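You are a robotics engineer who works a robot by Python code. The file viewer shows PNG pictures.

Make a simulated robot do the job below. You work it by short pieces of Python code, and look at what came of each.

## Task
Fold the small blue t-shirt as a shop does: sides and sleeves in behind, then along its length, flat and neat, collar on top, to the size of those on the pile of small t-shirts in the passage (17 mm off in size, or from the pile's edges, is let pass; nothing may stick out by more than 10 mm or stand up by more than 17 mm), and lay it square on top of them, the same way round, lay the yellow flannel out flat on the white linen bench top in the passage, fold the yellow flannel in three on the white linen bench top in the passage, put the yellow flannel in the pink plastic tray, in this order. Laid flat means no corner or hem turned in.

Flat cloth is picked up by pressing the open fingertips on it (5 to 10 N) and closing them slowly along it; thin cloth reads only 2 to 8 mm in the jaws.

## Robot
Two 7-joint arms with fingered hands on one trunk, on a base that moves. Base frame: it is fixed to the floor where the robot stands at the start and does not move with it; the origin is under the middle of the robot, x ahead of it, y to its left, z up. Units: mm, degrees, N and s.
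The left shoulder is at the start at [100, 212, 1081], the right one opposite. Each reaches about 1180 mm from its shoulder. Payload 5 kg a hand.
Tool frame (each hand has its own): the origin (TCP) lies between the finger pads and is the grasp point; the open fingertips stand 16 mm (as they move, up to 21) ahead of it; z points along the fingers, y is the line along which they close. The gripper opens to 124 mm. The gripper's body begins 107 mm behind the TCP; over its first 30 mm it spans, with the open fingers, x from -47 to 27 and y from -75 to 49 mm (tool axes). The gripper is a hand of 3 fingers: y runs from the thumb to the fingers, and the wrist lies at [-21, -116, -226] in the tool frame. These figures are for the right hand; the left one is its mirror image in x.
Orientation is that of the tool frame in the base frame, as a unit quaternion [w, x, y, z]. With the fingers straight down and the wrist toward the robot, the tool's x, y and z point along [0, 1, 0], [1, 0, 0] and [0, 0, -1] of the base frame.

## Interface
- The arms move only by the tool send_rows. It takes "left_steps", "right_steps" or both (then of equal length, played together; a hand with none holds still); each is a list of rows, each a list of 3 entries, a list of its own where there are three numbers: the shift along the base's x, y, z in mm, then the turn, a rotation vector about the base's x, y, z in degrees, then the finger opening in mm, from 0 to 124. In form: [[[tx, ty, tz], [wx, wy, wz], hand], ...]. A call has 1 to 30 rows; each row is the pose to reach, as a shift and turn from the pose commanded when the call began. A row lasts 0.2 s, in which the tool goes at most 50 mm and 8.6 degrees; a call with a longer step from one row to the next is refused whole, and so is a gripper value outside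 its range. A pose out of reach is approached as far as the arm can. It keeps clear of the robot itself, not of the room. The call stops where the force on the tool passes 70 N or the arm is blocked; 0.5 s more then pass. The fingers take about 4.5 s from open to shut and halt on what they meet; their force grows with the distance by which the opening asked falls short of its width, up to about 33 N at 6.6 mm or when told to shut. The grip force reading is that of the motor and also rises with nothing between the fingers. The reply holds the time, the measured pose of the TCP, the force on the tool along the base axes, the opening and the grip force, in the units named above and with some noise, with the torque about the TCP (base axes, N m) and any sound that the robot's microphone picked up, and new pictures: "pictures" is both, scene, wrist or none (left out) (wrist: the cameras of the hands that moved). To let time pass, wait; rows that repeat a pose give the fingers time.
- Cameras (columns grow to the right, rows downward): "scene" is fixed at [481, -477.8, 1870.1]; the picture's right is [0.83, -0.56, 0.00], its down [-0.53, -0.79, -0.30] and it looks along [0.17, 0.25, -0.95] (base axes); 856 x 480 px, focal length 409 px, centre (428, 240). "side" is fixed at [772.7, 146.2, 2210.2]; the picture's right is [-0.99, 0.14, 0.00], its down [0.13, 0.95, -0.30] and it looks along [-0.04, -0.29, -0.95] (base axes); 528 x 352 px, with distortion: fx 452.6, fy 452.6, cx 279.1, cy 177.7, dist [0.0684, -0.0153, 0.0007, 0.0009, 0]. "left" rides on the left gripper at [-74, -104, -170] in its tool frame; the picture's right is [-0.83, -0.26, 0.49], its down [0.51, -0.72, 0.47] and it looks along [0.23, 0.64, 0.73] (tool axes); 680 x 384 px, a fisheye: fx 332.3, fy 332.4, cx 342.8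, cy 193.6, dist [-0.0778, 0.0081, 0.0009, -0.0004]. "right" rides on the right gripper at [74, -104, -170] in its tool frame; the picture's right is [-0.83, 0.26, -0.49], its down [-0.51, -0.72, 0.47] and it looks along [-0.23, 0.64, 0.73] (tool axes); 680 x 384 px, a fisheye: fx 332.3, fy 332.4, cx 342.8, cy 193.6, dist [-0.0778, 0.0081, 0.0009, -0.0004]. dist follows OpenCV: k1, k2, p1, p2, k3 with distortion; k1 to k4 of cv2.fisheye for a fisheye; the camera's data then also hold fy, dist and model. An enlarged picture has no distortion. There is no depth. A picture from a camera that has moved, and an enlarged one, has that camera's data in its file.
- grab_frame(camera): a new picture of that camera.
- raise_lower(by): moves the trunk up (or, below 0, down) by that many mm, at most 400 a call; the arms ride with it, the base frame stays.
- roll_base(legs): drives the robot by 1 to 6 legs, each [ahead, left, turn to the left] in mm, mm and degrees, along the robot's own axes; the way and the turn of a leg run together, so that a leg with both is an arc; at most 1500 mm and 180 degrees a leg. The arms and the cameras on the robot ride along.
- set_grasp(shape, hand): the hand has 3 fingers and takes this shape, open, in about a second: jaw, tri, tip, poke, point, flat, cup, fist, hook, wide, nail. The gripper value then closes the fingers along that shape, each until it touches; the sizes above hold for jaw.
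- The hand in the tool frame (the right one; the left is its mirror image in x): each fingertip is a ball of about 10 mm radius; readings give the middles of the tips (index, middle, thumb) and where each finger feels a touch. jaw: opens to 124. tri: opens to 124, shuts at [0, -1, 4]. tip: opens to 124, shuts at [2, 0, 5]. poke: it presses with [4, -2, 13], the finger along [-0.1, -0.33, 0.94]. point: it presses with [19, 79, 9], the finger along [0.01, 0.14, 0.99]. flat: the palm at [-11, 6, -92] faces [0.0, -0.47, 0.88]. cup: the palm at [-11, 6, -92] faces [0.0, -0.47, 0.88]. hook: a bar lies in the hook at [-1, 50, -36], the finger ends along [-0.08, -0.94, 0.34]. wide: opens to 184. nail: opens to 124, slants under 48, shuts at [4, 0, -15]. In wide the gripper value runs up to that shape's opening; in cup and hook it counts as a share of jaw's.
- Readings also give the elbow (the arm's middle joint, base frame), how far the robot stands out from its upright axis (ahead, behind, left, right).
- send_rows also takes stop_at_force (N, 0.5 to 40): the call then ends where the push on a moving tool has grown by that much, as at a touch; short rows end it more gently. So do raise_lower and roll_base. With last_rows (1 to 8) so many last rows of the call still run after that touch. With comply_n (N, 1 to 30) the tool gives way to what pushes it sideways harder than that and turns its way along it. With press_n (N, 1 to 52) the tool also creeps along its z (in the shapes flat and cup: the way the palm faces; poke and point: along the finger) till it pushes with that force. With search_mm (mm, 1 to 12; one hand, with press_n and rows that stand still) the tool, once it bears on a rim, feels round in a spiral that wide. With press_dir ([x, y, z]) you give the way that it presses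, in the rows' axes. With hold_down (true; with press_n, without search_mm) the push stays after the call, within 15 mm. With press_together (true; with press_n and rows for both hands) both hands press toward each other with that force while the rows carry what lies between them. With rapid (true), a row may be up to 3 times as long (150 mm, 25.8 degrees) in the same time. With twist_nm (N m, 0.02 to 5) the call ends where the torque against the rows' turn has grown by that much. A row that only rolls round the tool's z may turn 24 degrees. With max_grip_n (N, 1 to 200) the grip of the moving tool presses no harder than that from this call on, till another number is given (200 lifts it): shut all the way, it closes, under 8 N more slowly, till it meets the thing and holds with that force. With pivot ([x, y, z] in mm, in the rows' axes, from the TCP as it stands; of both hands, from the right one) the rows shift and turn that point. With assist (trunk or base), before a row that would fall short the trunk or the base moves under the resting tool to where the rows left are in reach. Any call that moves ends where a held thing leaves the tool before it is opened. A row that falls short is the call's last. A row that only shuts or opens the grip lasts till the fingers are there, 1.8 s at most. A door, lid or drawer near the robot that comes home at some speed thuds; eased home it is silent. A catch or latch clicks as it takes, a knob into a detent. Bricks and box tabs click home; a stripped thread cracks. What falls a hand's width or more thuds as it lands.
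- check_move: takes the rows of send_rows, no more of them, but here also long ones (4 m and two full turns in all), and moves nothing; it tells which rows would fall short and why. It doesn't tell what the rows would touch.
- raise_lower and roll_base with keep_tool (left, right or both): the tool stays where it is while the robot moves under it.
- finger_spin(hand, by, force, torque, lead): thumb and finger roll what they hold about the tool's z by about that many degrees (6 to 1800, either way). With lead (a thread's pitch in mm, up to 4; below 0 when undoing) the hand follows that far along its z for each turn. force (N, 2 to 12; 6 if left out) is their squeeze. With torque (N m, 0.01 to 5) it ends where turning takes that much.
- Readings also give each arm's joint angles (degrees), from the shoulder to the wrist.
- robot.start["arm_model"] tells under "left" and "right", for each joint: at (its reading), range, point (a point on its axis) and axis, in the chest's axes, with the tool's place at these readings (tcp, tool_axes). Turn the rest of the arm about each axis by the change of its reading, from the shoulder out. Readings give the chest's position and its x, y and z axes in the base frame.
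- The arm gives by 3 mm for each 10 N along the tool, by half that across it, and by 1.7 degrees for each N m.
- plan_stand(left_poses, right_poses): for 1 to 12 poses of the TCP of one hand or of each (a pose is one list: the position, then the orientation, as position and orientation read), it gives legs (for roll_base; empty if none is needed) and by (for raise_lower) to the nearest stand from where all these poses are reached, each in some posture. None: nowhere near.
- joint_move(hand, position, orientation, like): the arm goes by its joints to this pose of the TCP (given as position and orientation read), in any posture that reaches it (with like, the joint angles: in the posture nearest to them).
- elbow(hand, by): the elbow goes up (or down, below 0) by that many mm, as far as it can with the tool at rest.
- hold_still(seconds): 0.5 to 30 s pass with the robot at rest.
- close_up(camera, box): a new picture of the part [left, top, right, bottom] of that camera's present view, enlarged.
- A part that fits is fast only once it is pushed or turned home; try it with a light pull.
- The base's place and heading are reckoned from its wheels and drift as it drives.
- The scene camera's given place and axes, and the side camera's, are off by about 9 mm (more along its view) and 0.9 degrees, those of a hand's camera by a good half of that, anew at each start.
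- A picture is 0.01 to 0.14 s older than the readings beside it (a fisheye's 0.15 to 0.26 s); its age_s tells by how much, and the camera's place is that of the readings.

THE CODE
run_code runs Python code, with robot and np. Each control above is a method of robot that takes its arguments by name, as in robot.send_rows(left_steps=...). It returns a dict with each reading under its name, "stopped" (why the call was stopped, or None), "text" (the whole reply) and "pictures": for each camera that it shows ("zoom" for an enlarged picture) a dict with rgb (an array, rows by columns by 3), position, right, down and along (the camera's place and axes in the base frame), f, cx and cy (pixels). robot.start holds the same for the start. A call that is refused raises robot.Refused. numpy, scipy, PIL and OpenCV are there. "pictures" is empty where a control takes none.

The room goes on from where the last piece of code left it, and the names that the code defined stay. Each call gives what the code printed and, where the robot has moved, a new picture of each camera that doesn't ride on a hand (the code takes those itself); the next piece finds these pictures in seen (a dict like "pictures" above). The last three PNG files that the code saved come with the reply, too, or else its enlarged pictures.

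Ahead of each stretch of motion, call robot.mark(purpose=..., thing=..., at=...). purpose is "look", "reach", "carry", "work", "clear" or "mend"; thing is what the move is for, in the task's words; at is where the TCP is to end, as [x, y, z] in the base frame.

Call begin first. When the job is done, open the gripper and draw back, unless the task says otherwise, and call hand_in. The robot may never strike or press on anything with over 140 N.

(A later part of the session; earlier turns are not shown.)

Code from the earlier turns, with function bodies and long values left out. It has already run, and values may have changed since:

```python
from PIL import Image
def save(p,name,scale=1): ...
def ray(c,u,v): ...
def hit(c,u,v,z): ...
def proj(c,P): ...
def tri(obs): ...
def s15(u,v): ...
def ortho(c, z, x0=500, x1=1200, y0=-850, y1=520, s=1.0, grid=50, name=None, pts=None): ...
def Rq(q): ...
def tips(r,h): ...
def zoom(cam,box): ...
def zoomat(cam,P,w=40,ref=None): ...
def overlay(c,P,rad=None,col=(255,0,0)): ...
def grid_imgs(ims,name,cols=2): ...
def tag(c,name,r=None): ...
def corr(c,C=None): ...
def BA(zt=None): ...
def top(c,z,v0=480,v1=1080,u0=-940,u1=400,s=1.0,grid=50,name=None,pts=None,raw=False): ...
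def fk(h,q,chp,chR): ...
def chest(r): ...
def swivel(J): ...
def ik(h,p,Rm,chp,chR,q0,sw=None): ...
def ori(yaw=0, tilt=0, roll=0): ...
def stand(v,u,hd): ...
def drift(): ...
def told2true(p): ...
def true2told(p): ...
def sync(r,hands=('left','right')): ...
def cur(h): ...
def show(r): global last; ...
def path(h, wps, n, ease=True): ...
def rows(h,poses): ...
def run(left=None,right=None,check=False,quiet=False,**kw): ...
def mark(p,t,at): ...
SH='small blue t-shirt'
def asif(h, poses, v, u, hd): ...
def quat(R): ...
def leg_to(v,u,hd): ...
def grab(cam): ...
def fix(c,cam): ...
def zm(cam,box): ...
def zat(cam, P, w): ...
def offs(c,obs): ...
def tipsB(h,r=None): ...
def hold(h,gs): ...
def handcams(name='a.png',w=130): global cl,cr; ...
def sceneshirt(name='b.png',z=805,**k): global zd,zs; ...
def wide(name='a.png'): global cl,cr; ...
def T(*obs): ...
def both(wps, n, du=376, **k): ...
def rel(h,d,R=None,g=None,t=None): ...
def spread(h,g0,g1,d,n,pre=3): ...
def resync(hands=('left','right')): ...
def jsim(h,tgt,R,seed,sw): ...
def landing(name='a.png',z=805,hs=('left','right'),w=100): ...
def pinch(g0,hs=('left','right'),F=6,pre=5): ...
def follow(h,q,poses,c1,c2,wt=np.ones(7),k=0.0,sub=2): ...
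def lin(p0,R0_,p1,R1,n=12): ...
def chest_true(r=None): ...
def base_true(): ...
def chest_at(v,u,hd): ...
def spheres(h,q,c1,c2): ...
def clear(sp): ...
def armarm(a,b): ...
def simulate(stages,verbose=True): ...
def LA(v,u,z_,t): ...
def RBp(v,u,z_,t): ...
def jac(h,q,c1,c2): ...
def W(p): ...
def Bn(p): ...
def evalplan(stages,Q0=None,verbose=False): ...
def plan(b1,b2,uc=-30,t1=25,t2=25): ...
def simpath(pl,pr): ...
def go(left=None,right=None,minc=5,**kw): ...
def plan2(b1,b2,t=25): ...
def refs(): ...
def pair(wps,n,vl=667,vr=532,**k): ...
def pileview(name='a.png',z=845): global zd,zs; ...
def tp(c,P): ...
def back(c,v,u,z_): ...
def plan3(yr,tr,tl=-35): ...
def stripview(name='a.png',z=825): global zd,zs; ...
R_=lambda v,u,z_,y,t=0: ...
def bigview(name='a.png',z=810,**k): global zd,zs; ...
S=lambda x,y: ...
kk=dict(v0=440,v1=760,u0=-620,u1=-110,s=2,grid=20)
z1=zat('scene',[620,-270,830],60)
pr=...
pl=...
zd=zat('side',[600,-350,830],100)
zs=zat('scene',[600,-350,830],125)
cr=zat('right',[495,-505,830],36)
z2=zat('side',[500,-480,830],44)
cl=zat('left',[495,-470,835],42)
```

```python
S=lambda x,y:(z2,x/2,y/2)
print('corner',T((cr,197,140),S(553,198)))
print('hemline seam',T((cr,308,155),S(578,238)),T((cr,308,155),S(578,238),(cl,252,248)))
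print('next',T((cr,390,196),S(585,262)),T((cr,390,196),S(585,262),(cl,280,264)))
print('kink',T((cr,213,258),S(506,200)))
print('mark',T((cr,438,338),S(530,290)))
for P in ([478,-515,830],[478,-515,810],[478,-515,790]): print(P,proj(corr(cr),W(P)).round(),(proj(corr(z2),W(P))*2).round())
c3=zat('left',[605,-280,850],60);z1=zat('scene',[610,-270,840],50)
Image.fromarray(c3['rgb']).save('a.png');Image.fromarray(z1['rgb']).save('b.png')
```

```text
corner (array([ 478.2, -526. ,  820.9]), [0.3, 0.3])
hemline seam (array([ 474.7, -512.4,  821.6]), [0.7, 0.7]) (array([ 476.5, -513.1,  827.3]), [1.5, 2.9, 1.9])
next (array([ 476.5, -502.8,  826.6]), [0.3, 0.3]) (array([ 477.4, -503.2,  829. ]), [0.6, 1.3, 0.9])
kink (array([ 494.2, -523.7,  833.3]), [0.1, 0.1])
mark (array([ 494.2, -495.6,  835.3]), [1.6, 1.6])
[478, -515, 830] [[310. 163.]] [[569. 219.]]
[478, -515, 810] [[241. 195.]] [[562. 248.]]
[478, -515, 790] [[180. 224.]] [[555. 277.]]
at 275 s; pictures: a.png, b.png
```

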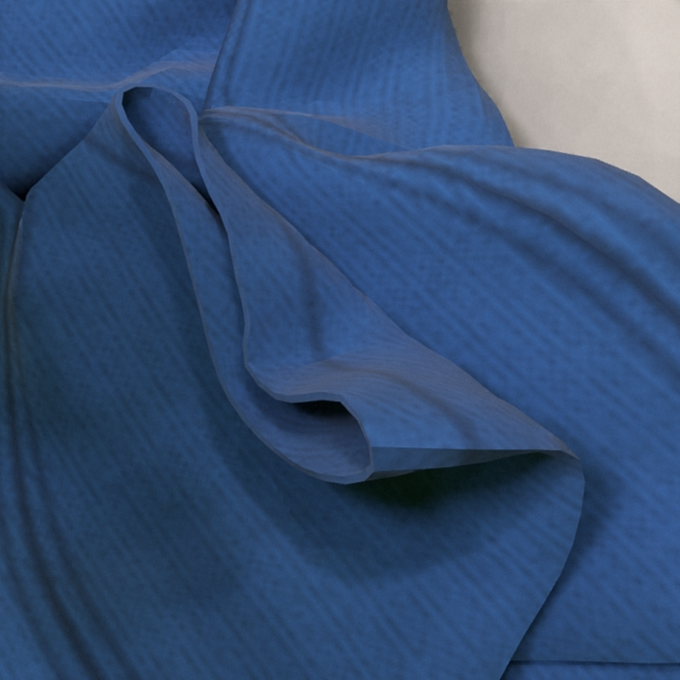

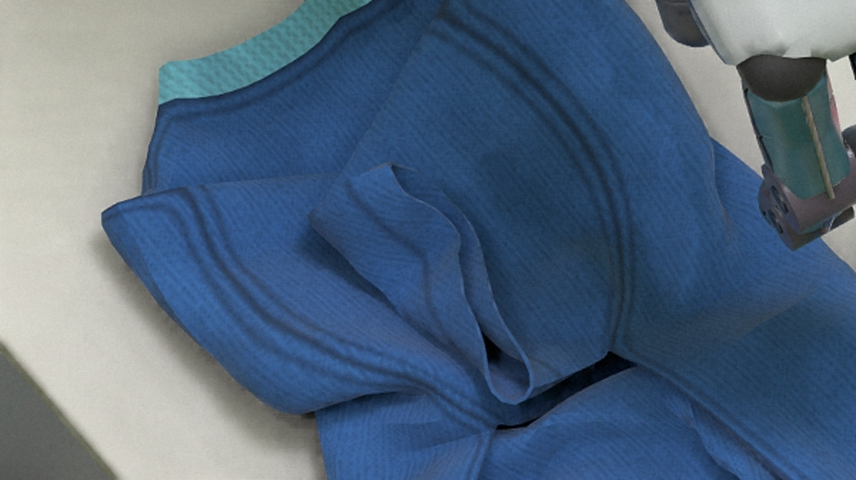

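```python
print('cuff',T((c3,370,447),(z1,390,165)),T((c3,135,88),(z1,515,403)),T((c3,582,458),(z1,308,220)),T((c3,22,200),(z1,610,352)),T((c3,512,660),(z1,345,172)))
pr=path('right',[([482,-516,880],ori(176,-28),40,1),([466,-509,838],ori(177,-42),36,2),([474,-508,821],ori(177,-45),36,2.6)],20,ease=False)
for y,t in((-110,8),(-120,5),(-130,5)):
    pl=path('left',[([672,-280,875],ori(y,t),32,1),([648,-272,848],ori(y,t),30,1.6),([600,-274,848],ori(y,t),30,2.4),([552,-276,846],ori(y,t),30,3.2)],20,ease=False)
    print(y,t);simpath(pl,pr)
stg=[dict(name='pinch',right=R_(486,-508,818,177,-45)),dict(name='out',right=R_(470,-530,880,177,-35)),dict(name='apex',right=R_(515,-550,925,177,-12)),dict(name='in',right=R_(590,-553,866,177,15))]
evalplan(stg,verbose=True)
```

```text
cuff (array([ 612.1, -250.8,  865.4]), [0.0, 0.0]) (array([ 594.7, -330.5,  856.4]), [1.6, 1.6]) (array([ 586.1, -241. ,  841.1]), [0.1, 0.1]) (array([ 627.7, -334.1,  842.7]), [0.2, 0.2]) (array([ 611.1, -229.1,  812.8]), [1.2, 1.2])
-110 8
left [-58  67  88 143 121 -53 -54] err 16 (39, 'elbow/Lwall') elb [ 451.  256. 1094.]
right [ 136   18 -101  139   82  -77  -95] err 0 (67, 'elbow/Rwall') elb [ 288. -901. 1157.]
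arm-arm (166, 'knuck/wrist')
-120 5
left [-33  69  70 143 117 -67 -52] err 5 (55, 'elbow/Lwall') elb [ 480.  240. 1022.]
right [ 136   18 -101  139   82  -77  -95] err 0 (67, 'elbow/Rwall') elb [ 288. -901. 1157.]
arm-arm (165, 'knuck/wrist')
-130 5
left [-15  70  55 141 118 -77 -57] err 0 (74, 'elbow/Lwall') elb [501. 221. 980.]
right [ 136   18 -101  139   82  -77  -95] err 0 (67, 'elbow/Rwall') elb [ 288. -901. 1157.]
arm-arm (165, 'knuck/wrist')
pinch arm-arm (158, 'knuck/wrist')
     l [-10  76  61 129 115 -68 -33] err 0 (94, 'elbow/Lwall') elb [ 547  201 1014]
     r [ 137   18 -102  137   82  -76  -96] err 0 (67, 'thumb/pile') elb [ 292 -898 1158]
out arm-arm (229, 'knuck/wrist')
     l [-10  76  61 129 115 -68 -33] err 0 (94, 'elbow/Lwall') elb [ 547  201 1014]
     r [ 141   21  -95  134  102  -81 -106] err 0 (75, 'knuck/pile') elb [ 262 -909 1196]
apex arm-arm (177, 'knuck/wrist')
     l [-10  76  61 129 115 -68 -33] err 0 (94, 'elbow/Lwall') elb [ 547  201 1014]
     r [ 141   15  -94  111  125  -98 -121] err 0 (77, 'fore0/Rwall') elb [ 305 -876 1202]
in arm-arm (123, 'knuck/wrist')
     l [-10  76  61 129 115 -68 -33] err 0 (94, 'elbow/Lwall') elb [ 547  201 1014]
     r [ 138   -2 -108   80  140 -114 -136] err 0 (47, 'elbow/Rwall') elb [ 404 -778 1166]
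at 275 s; pictures: none, as the robot has not moved
```

```python
mark('reach',SH,[474,-508,821])
pr=path('right',[([482,-516,880],ori(176,-28),40,1),([464,-509,838],ori(177,-42),36,2),([473,-508,822],ori(177,-45),36,2.6)],22,ease=False)
pl=path('left',[([680,-285,880],ori(-118,6),32,1),([658,-274,851],ori(-128,5),30,1.6),([604,-274,851],ori(-130,5),30,2.4),([550,-276,850],ori(-132,5),30,3.2),([548,-262,872],ori(-132,7),30,3.6),([620,-215,900],ori(-122,6),36,4.4)],22,ease=False)
r=go(left=pl,right=pr);print(tipsB('right').round())
cr=zm('right',[230,130,450,350]);Image.fromarray(cr['rgb']).save('a.png')
z2=zat('side',[520,-400,830],70);Image.fromarray(z2['rgb']).resize((1056,708),Image.LANCZOS).save('b.png')
cl=zm('left',[190,30,560,384]);Image.fromarray(cl['rgb']).save('c.png')
```

```text
sim left [-12  65  66 132 124 -88 -56] err 0 (66, 'elbow/Lwall')
sim right [ 137   18 -101  139   82  -77  -95] err 0 (67, 'elbow/Rwall')
sim arm-arm (166, 'knuck/wrist')
t 279.5 stopped None
  left [ 619.7 -214.4  899.5] F [-0.8  0.3  0.2] w 35.0 g 0.0 elb [472. 230. 957.] sw 69 [-13  65  66 132 124 -88 -56]
  right [ 473.4 -507.6  822.1] F [ 0.6  1.1 -0.4] w 35.3 g 0.1 elb [ 285. -904. 1151.] sw -101 [ 136   19 -100  139   82  -77  -96]
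   {"left joints allow a turn about the tool's z of": [140.0, -50.0], "right joints allow a turn about the tool's z of": [70.0, -70.0]}
[[ 458. -516.  800.]
 [ 459. -492.  799.]
 [ 497. -508.  841.]]
at 279 s; pictures: scene, side, a.png, b.png, c.png
```

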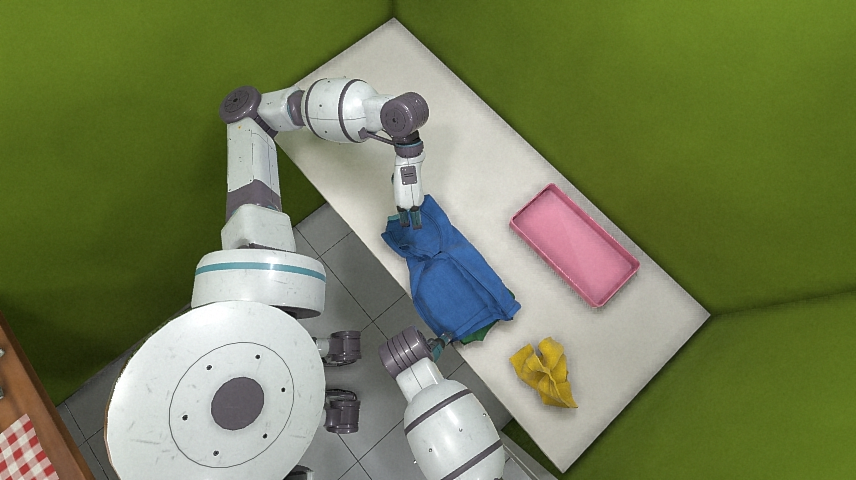

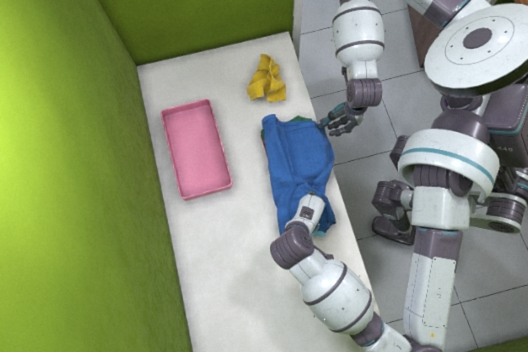

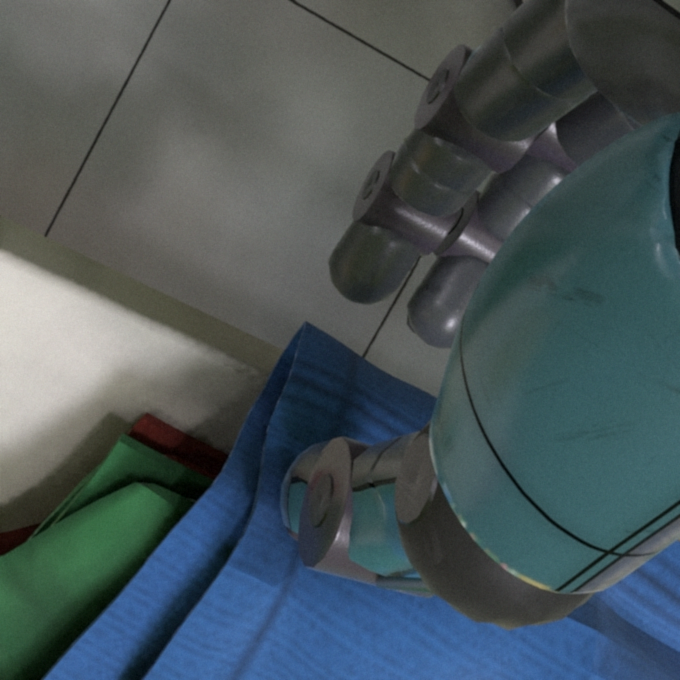

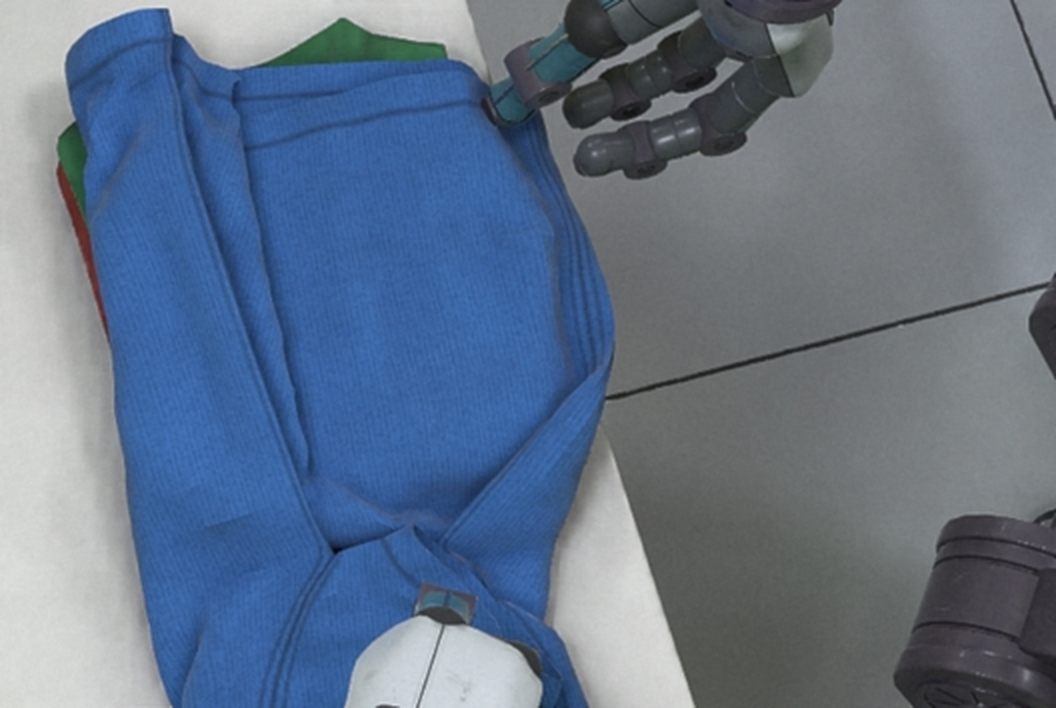

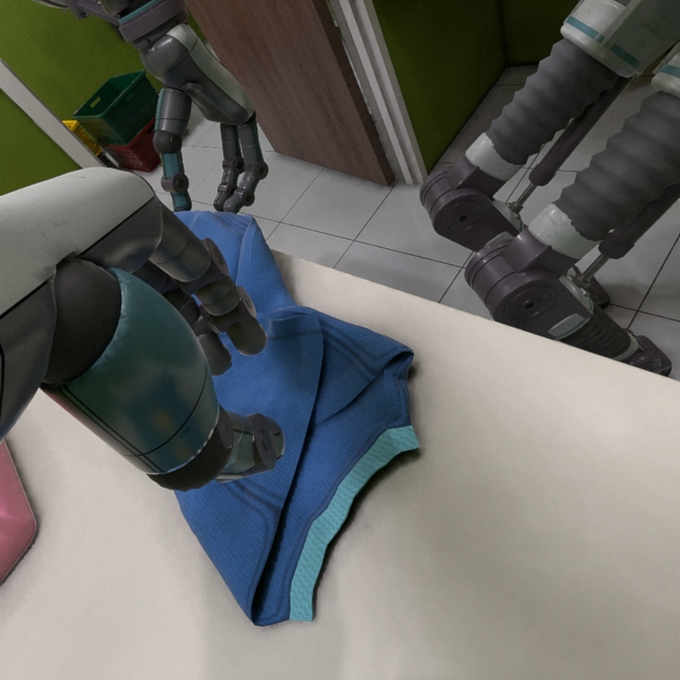

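```python
def rayB(c,x,y):
    o,d=ray(corr(c),x,y); return Bn(o),Bn(o+d)-Bn(o)
o,d=rayB(cr,307,322)
for vv in (470,476,482,488): print((o+d*(vv-o[0])/d[0]).round())
o,d=rayB(cr,430,398)
for vv in (470,476,482,488): print('edge',(o+d*(vv-o[0])/d[0]).round())
z2=zat('side',[490,-500,815],44);Image.fromarray(z2['rgb']).resize((1056,708),Image.LANCZOS).save('b.png')
z1=zat('scene',[490,-490,815],72);Image.fromarray(z1['rgb']).save('a.png')
```

```text
[ 470. -532.  830.]
[ 476. -526.  805.]
[ 482. -519.  781.]
[ 488. -512.  757.]
edge [ 470. -504.  842.]
edge [ 476. -494.  820.]
edge [ 482. -483.  797.]
edge [ 488. -473.  774.]
at 279 s; pictures: b.png, a.png
```

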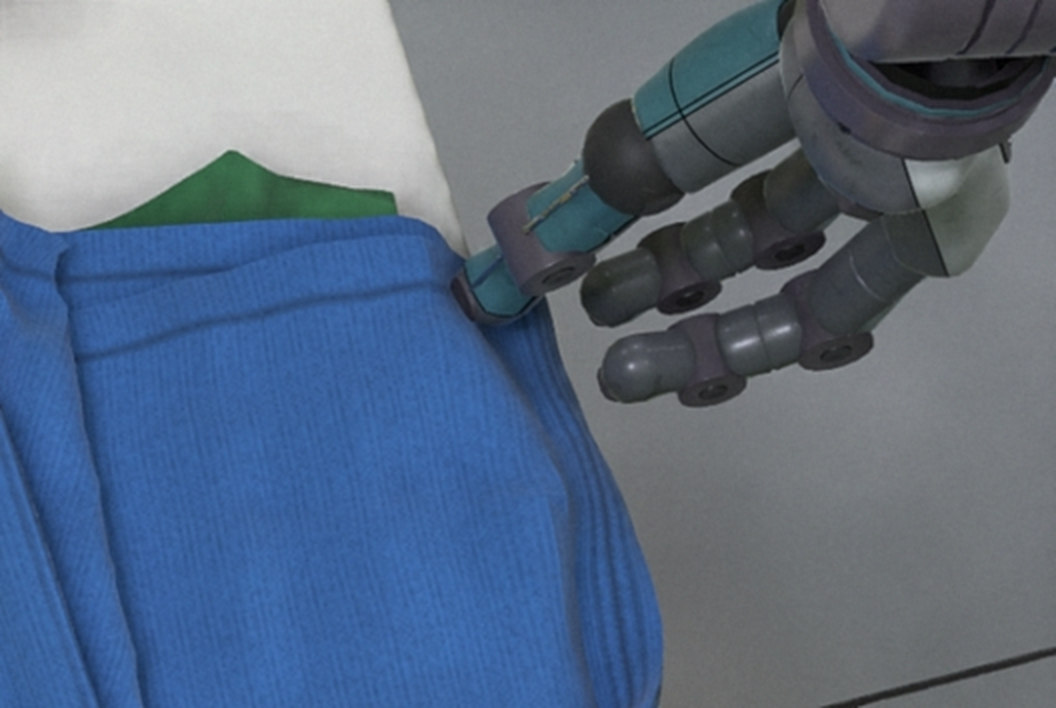

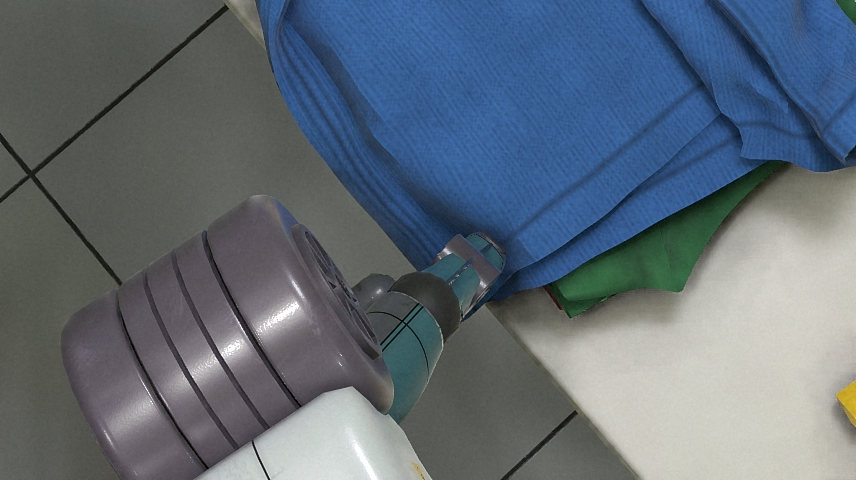

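```python
def byfinger(v,u,z_,g,R,h='right'):
    # TCP pose that puts the middle between the two finger tips at v,u,z
    return (np.array([v,u,z_])-R.apply([0,g/2+10,5]),R,g)
R45=ori(177,-45)
wp=[byfinger(454,-508,800,52,R45)+(1,),byfinger(456,-508,790,72,R45)+(2,),byfinger(466,-508,785,84,R45)+(3,),byfinger(478,-508,787,84,R45)+(3.8,),byfinger(480,-508,812,50,R45)+(5.8,),byfinger(480,-508,830,20,R45)+(7.6,),byfinger(481,-508,838,0,R45)+(8.8,),byfinger(481,-508,838,0,R45)+(9.3,)]
for w in wp: print(w[0].round(),w[2],'thumb',(w[0]+R45.apply([0,-w[2]/2-10,3])).round())
pr=path('right',wp,28,ease=False)
mark('reach',SH,wp[-1][0])
r=go(right=pr,stop_at_force=None) if False else go(right=pr)
print(tipsB('right').round())
cr=zm('right',[230,130,450,350]);Image.fromarray(cr['rgb']).save('a.png')
z2=zat('side',[490,-480,830],50);Image.fromarray(z2['rgb']).resize((1056,708),Image.LANCZOS).save('b.png')
zs=zat('scene',[630,-230,815],70);cl=zm('left',[250,130,520,384])
grid_imgs([top(c,812,v0=500,v1=760,u0=-340,u1=-110,s=2.6,grid=20) for c in (cl,zs)],'c.png')
```

```text
[ 476. -506.  829.] 52 thumb [ 503. -504.  852.]
[ 485. -506.  826.] 72 thumb [ 519. -503.  856.]
[ 499. -506.  825.] 84 thumb [ 538. -503.  860.]
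[ 511. -506.  827.] 84 thumb [ 550. -503.  862.]
[ 501. -506.  840.] 50 thumb [ 528. -504.  863.]
[ 491. -507.  848.] 20 thumb [ 507. -506.  860.]
[ 485. -508.  849.] 0 thumb [ 494. -507.  854.]
[ 485. -508.  849.] 0 thumb [ 494. -507.  854.]
sim right [138  18 -98 138  86 -78 -97] err 0 (50, 'knuck/pile')
sim arm-arm (226, 'knuck/wrist')
t 285.8 stopped None
  left [ 619.7 -214.7  899.6] F [-0.4  0.1  0.1] w 35.0 g 0.0 elb [473. 229. 956.] sw 69 [-13  65  66 132 124 -88 -56]
  right [ 484.5 -508.3  848.3] F [ 0.5  0.9 -0.6] w 0.0 g 4.4 elb [ 283. -903. 1169.] sw -101 [138  19 -98 138  86 -78 -97]
   {"right joints allow a turn about the tool's z of": [80.0, -80.0]}
[[ 484. -517.  841.]
 [ 487. -492.  843.]
 [ 494. -508.  852.]]
at 286 s; pictures: scene, side, a.png, b.png, c.png
```

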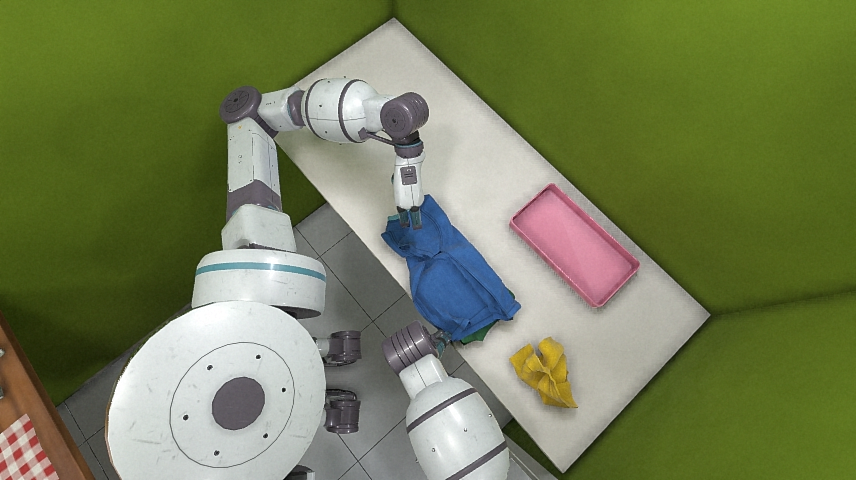

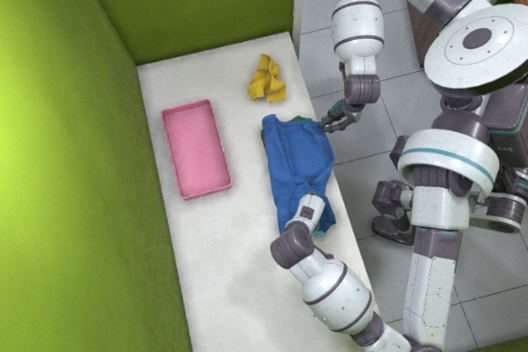

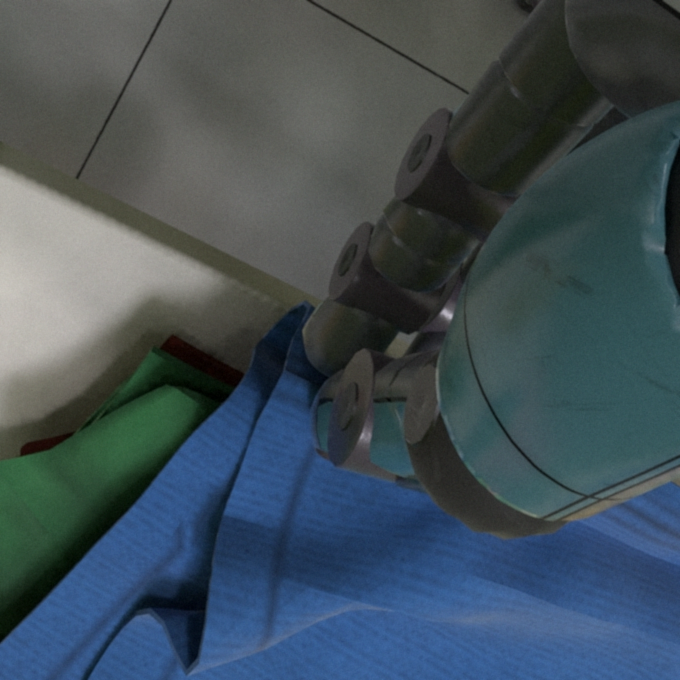

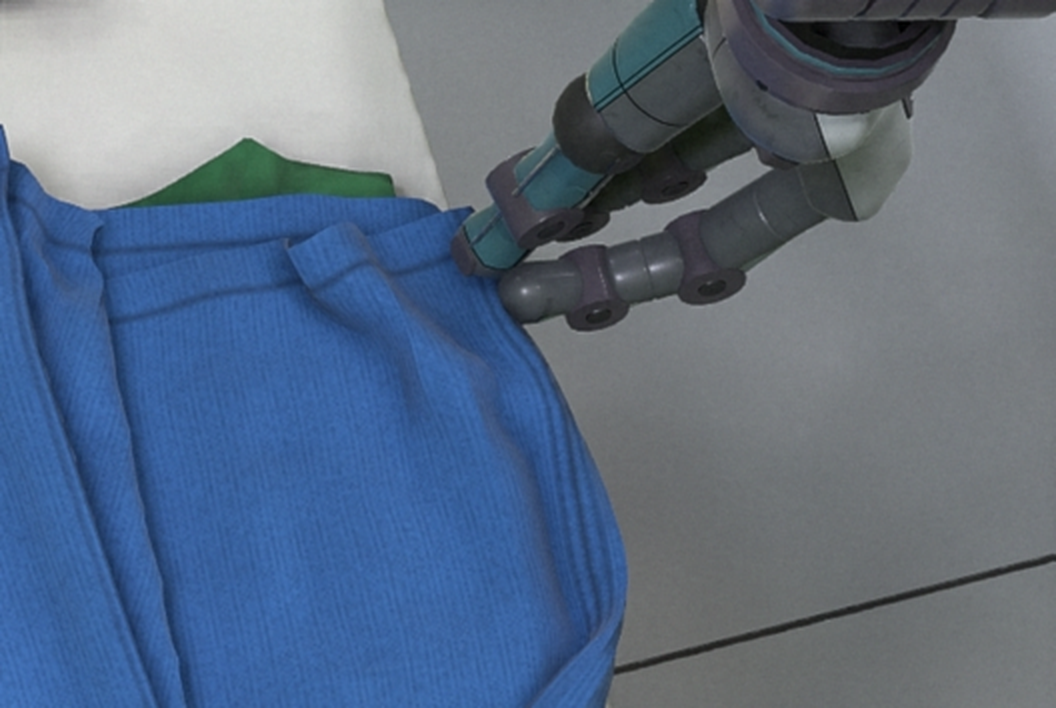

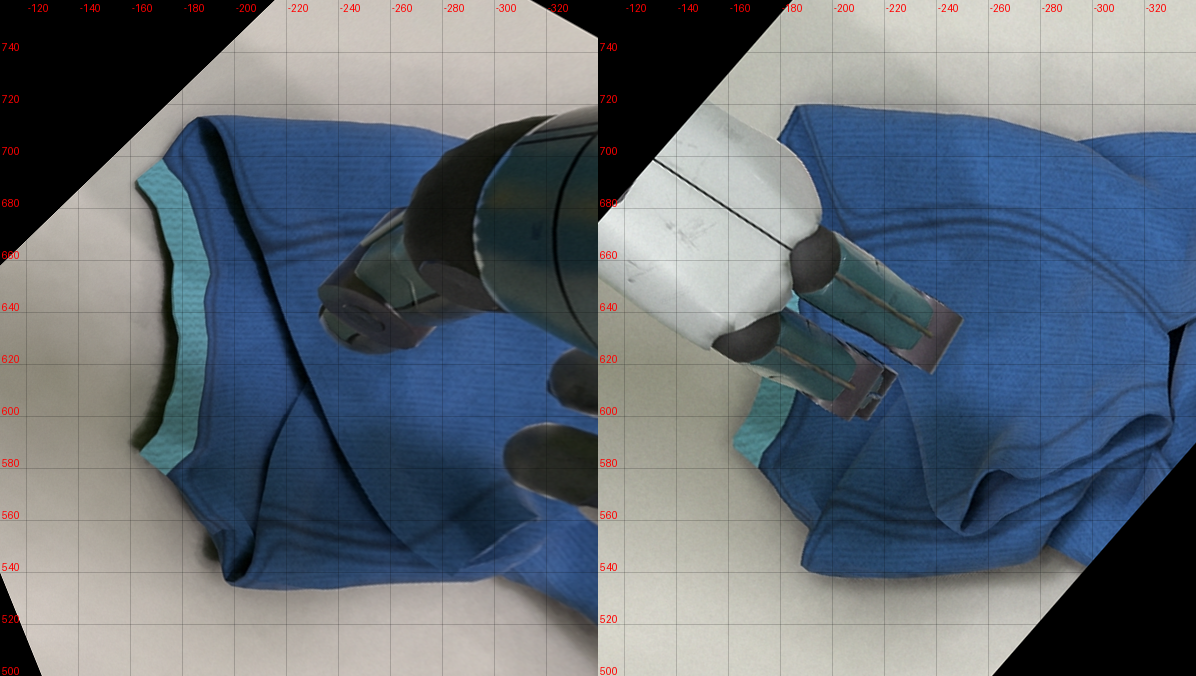

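```python
S=lambda x,y:(z2,x/2,y/2)
for nm,a,b in [('crest',(190,675),(350,223)),('crest2',(190,675),(288,240)),('foot',(145,610),(288,240)),('corner',(308,303),(472,207)),('hemline crest',(265,640),(375,262))]:
    print(nm,T((cr,*a),S(*b)))
cr=zm('right',[230,190,420,380]);Image.fromarray(cr['rgb']).save('a.png')
z1=zat('scene',[530,-500,840],50);Image.fromarray(z1['rgb']).save('b.png')
cl=zat('left',[520,-480,840],40);Image.fromarray(cl['rgb']).save('c.png')
```

```text
crest (array([ 544.5, -520.7,  881.3]), [5.9, 5.9])
crest2 (array([ 558.3, -520.2,  869. ]), [0.3, 0.3])
foot (array([ 557.1, -529.5,  852.3]), [2.4, 2.4])
corner (array([ 487.9, -530. ,  828.8]), [5.5, 5.5])
hemline crest (array([ 538.6, -508.1,  872.9]), [4.3, 4.3])
at 286 s; pictures: a.png, b.png, c.png
```

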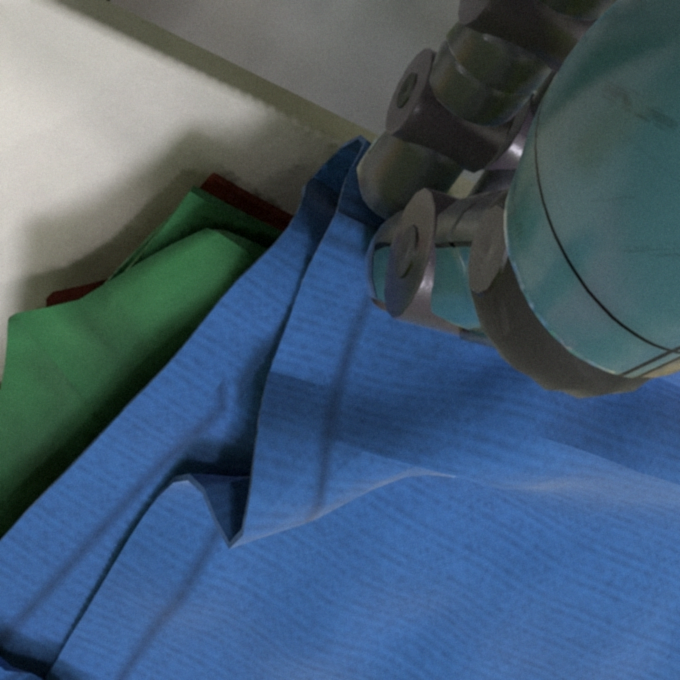

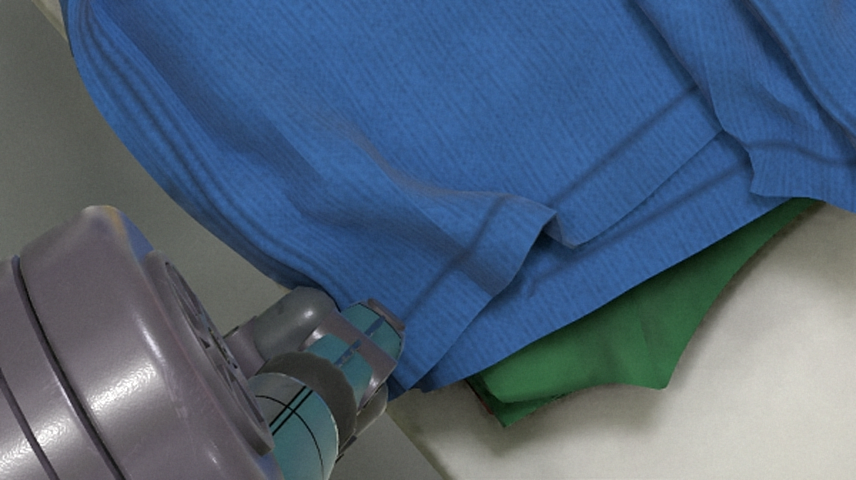

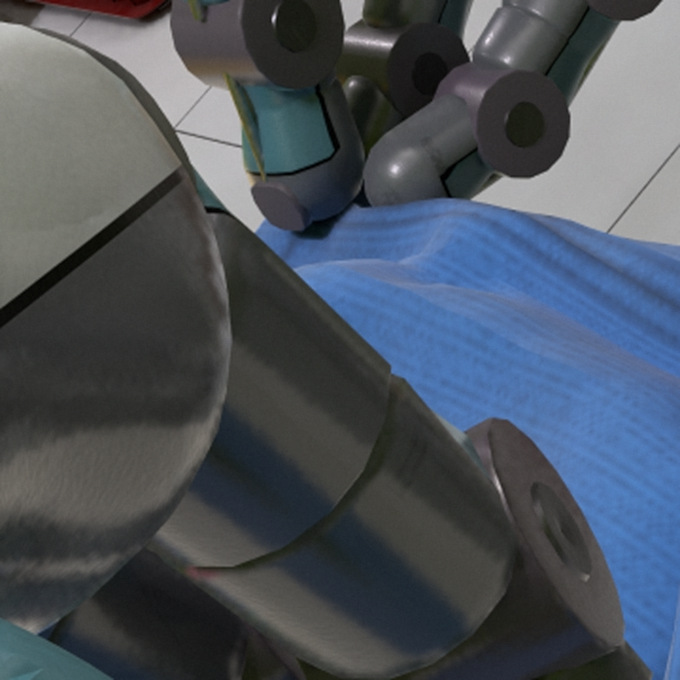

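```python
def bytips(f,t,u,yaw=177):
    f=np.array(f,float);t=np.array(t,float);d=t-f;g=max(0,np.linalg.norm(d)-20);a=np.degrees(np.arctan2(d[1],d[0]));R=ori(yaw,-a)
    m=(f+t)/2
    return (np.array([m[0],u,m[1]])-R.apply([0,0,4]),R,g)
W_=[((479,828),(506,864),1.0),((476,816),(524,865),2.2),((485,815),(526,855),3.0),((489,828),(526,853),3.9),((489,839),(526,853),4.7),((494,848),(526,853),5.5),((502,852),(525,853),6.3)]
wp=[bytips(f,t,-505)+(s,) for f,t,s in W_]
wp+=[(wp[-1][0]+[1,0,0],wp[-1][1],0,6.9),(wp[-1][0]+[1,0,0],wp[-1][1],0,7.5)]
for w in wp: print(w[0].round(),round(w[2]))
pr=path('right',wp,26,ease=False)
mark('mend',SH,wp[-1][0])
r=go(right=pr)
print(tipsB('right').round())
cr=zm('right',[230,130,450,350]);Image.fromarray(cr['rgb']).save('a.png')
z2=zat('side',[510,-480,830],50);Image.fromarray(z2['rgb']).resize((1056,708),Image.LANCZOS).save('b.png')
cl=zat('left',[510,-490,845],32);Image.fromarray(cl['rgb']).save('c.png')
```

```text
[ 489. -505.  848.] 25
[ 497. -505.  843.] 49
[ 503. -505.  838.] 37
[ 505. -505.  844.] 25
[ 506. -505.  850.] 20
[ 509. -505.  854.] 12
[ 513. -505.  856.] 3
[ 514. -505.  856.] 0
[ 514. -505.  856.] 0
sim right [ 135    7  -97  106  126  -99 -119] err 0 (44, 'elbow/Rwall')
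sim arm-arm (180, 'knuck/wrist')
t 291.7 stopped None
  left [ 619.6 -214.6  899.6] F [-0.4  0.1 -0.4] w 35.0 g 0.0 elb [473. 229. 956.] sw 69 [-13  65  66 132 124 -88 -56]
  right [ 515.  -504.7  857. ] F [-0.8  0.3 -0.5] w 1.5 g 33.1 elb [ 357. -843. 1144.] sw -100 [ 134    8  -97  106  126  -99 -119]
   {'left_mean force': [-0.38, 0.19, -0.36], 'right_mean force': [-0.62, 0.3, -0.49], "right joints allow a turn about the tool's z of": [120.0, -70.0]}
[[ 506. -507.  853.]
 [ 509. -489.  854.]
 [ 520. -503.  856.]]
at 292 s; pictures: scene, side, a.png, b.png, c.png
```

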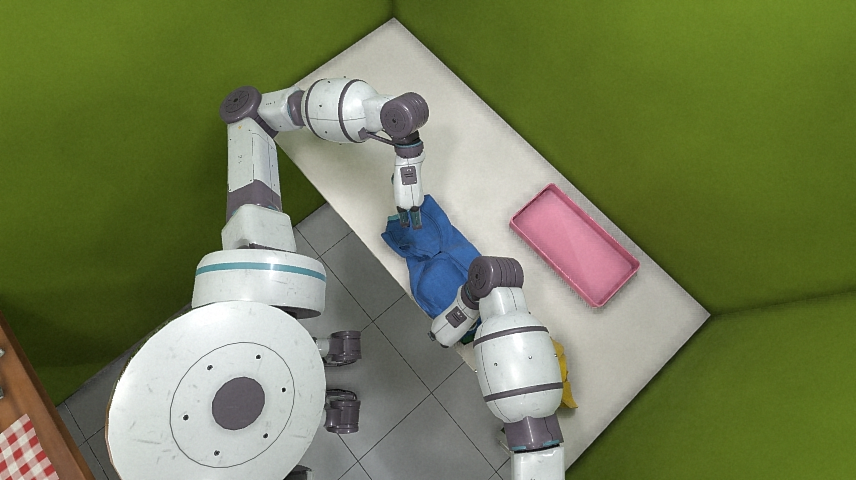

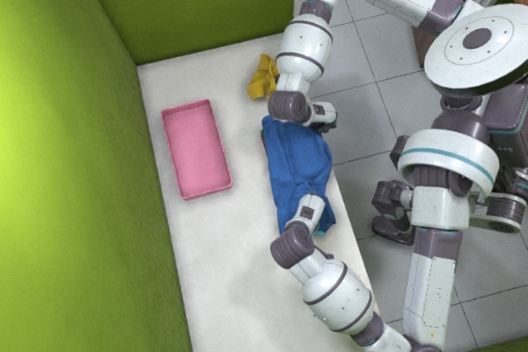

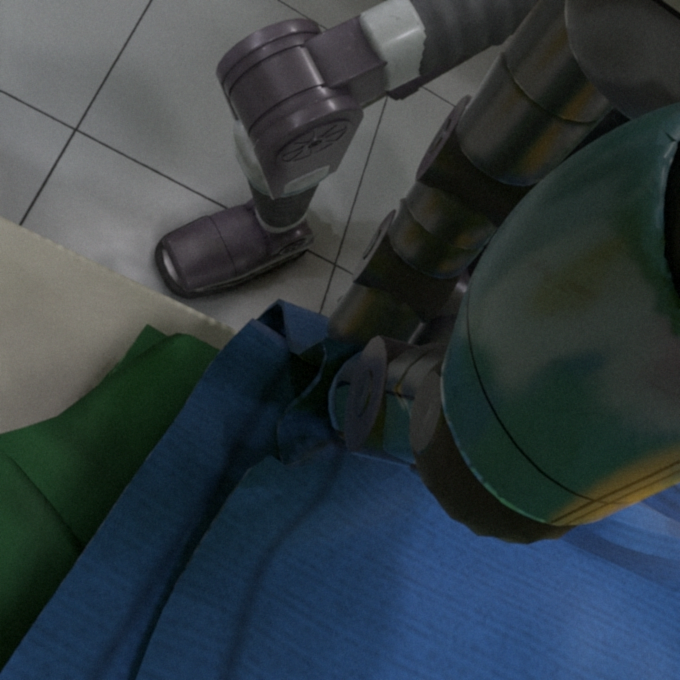

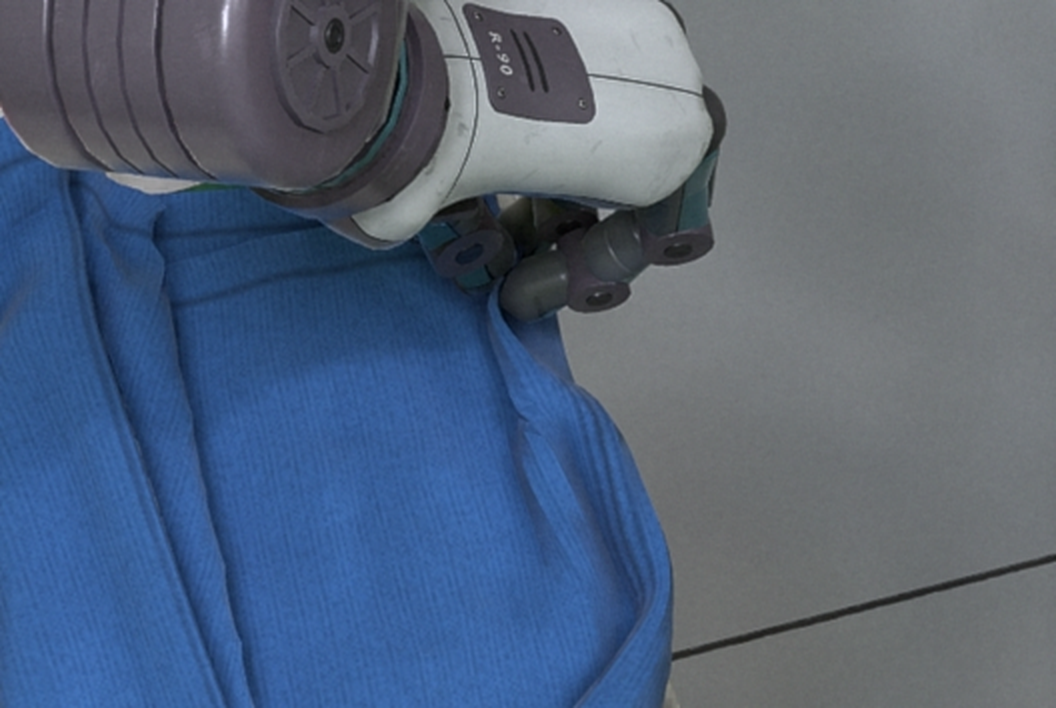

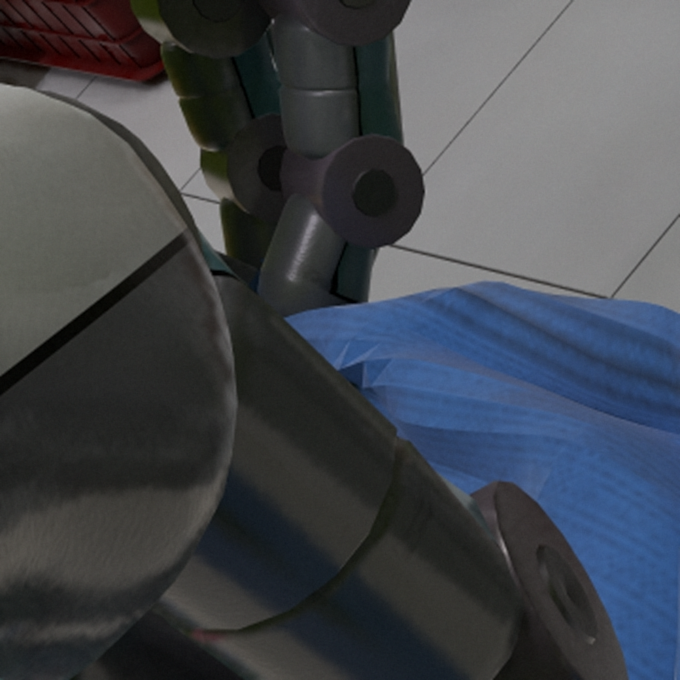

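```python
mark('work',SH,[503,-525,912])
pr=path('right',[([505,-512,885],ori(175,-12),0,1),([503,-525,912],ori(172,-15),0,2)],8)
pl=path('left',[([640,-195,875],ori(-110,4),20,1),([643,-192,855],ori(-105,3),10,1.6)],8)
r=go(left=pl,right=pr)
cr=zm('right',[210,130,470,384]);Image.fromarray(cr['rgb']).save('a.png')
z2=zat('side',[540,-450,850],62);Image.fromarray(z2['rgb']).resize((1056,708),Image.LANCZOS).save('b.png')
cl=zm('left',[230,40,520,330]);Image.fromarray(cl['rgb']).save('c.png')
```

```text
sim left [-16  58  66 133 112 -83 -48] err 0 (53, 'elbow/Lwall')
sim right [ 140   14  -93  115  123  -93 -112] err 0 (45, 'elbow/Rwall')
sim arm-arm (187, 'knuck/wrist')
t 293.8 stopped None
  left [ 643.5 -193.   854.8] F [-0.6  0.1  0.1] w 12.2 g 0.0 elb [421. 242. 933.] sw 69 [-16  58  66 133 113 -82 -48]
  right [ 501.8 -525.4  912.1] F [ 0.   0.9 -0.5] w 1.3 g 32.5 elb [ 308. -879. 1188.] sw -100 [ 140   15  -92  116  122  -93 -112]
   {"left joints allow a turn about the tool's z of": [110.0, -40.0], "right joints allow a turn about the tool's z of": [140.0, -80.0]}
at 294 s; pictures: scene, side, a.png, b.png, c.png
```

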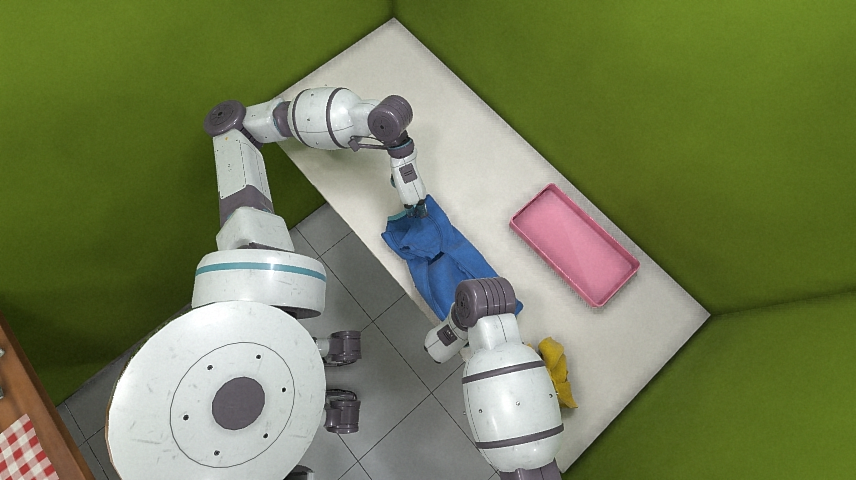

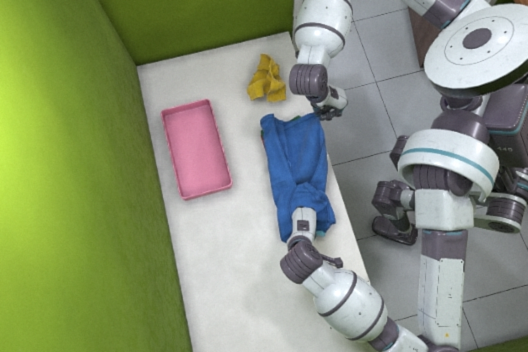

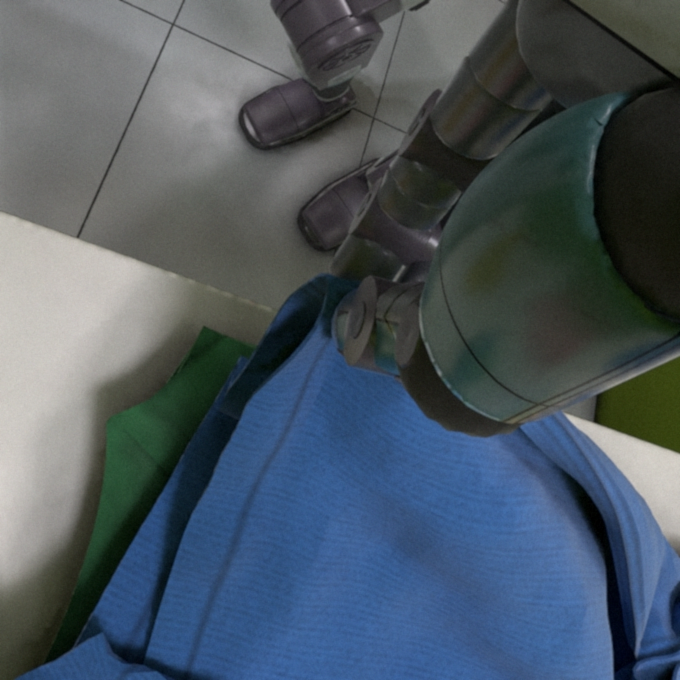

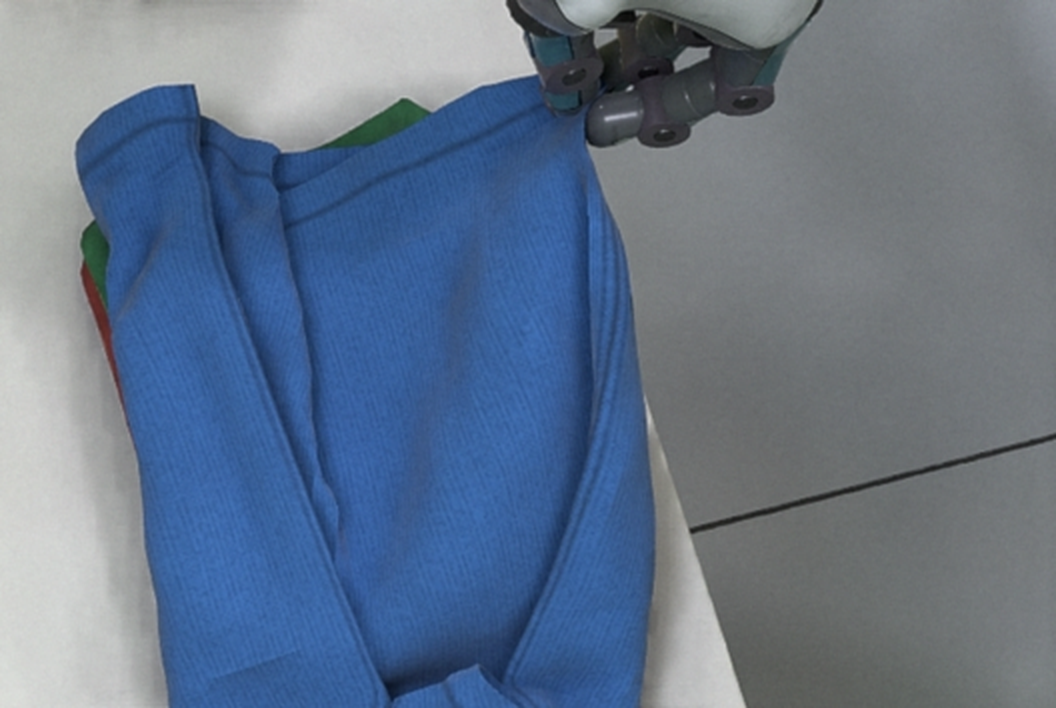

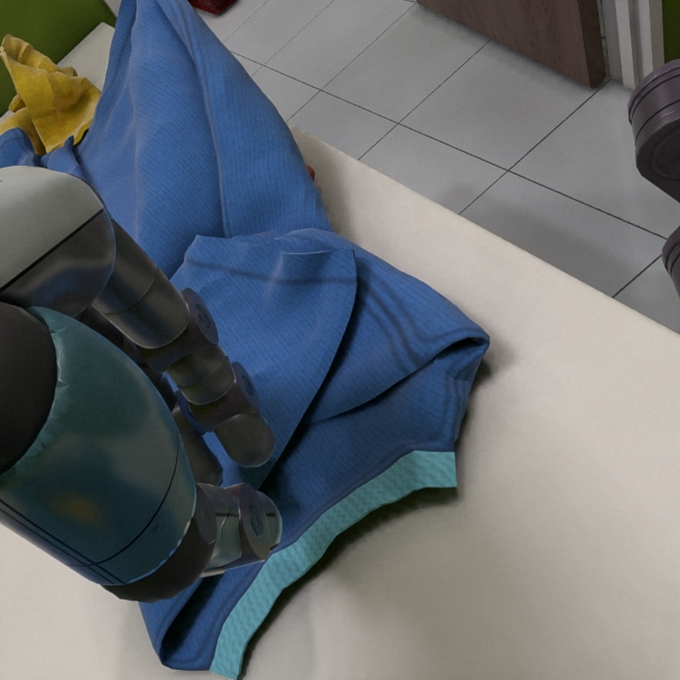

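```python
mark('work',SH,[566,-538,868])
pr=path('right',[([530,-531,902],ori(170,-8),0,1),([566,-538,868],ori(166,2),0,2)],9)
pl=path('left',[([641,-191,824],ori(-102,0),10,1)],9)
r=go(left=pl,right=pr)
zd=zat('side',[600,-350,830],100);zs=zat('scene',[600,-350,830],125)
grid_imgs([top(zd,840,**kk),top(zs,840,**kk)],'a.png',1)
cr=zm('right',[210,130,470,384]);Image.fromarray(cr['rgb']).save('b.png')
cl=zm('left',[230,40,520,330]);Image.fromarray(cl['rgb']).save('c.png')
```

```text
sim left [-18  57  64 135 107 -80 -46] err 0 (49, 'elbow/Lwall')
sim right [ 133    7  -97   94  131 -103 -118] err 0 (43, 'elbow/Rwall')
sim arm-arm (256, 'knuck/palm')
t 296.4 stopped None
  left [ 641.  -190.8  824.6] F [0.  0.  0.3] w 10.6 g 0.1 elb [410. 246. 934.] sw 72 [-18  57  64 135 106 -80 -46]
  right [ 566.4 -538.4  867.7] F [-0.3  0.2 -0.5] w 1.3 g 33.4 elb [ 361. -840. 1135.] sw -99 [ 133    7  -97   94  130 -103 -118]
   {"left joints allow a turn about the tool's z of": [160.0, -30.0], "right joints allow a turn about the tool's z of": [130.0, -60.0]}
at 297 s; pictures: scene, side, a.png, b.png, c.png
```

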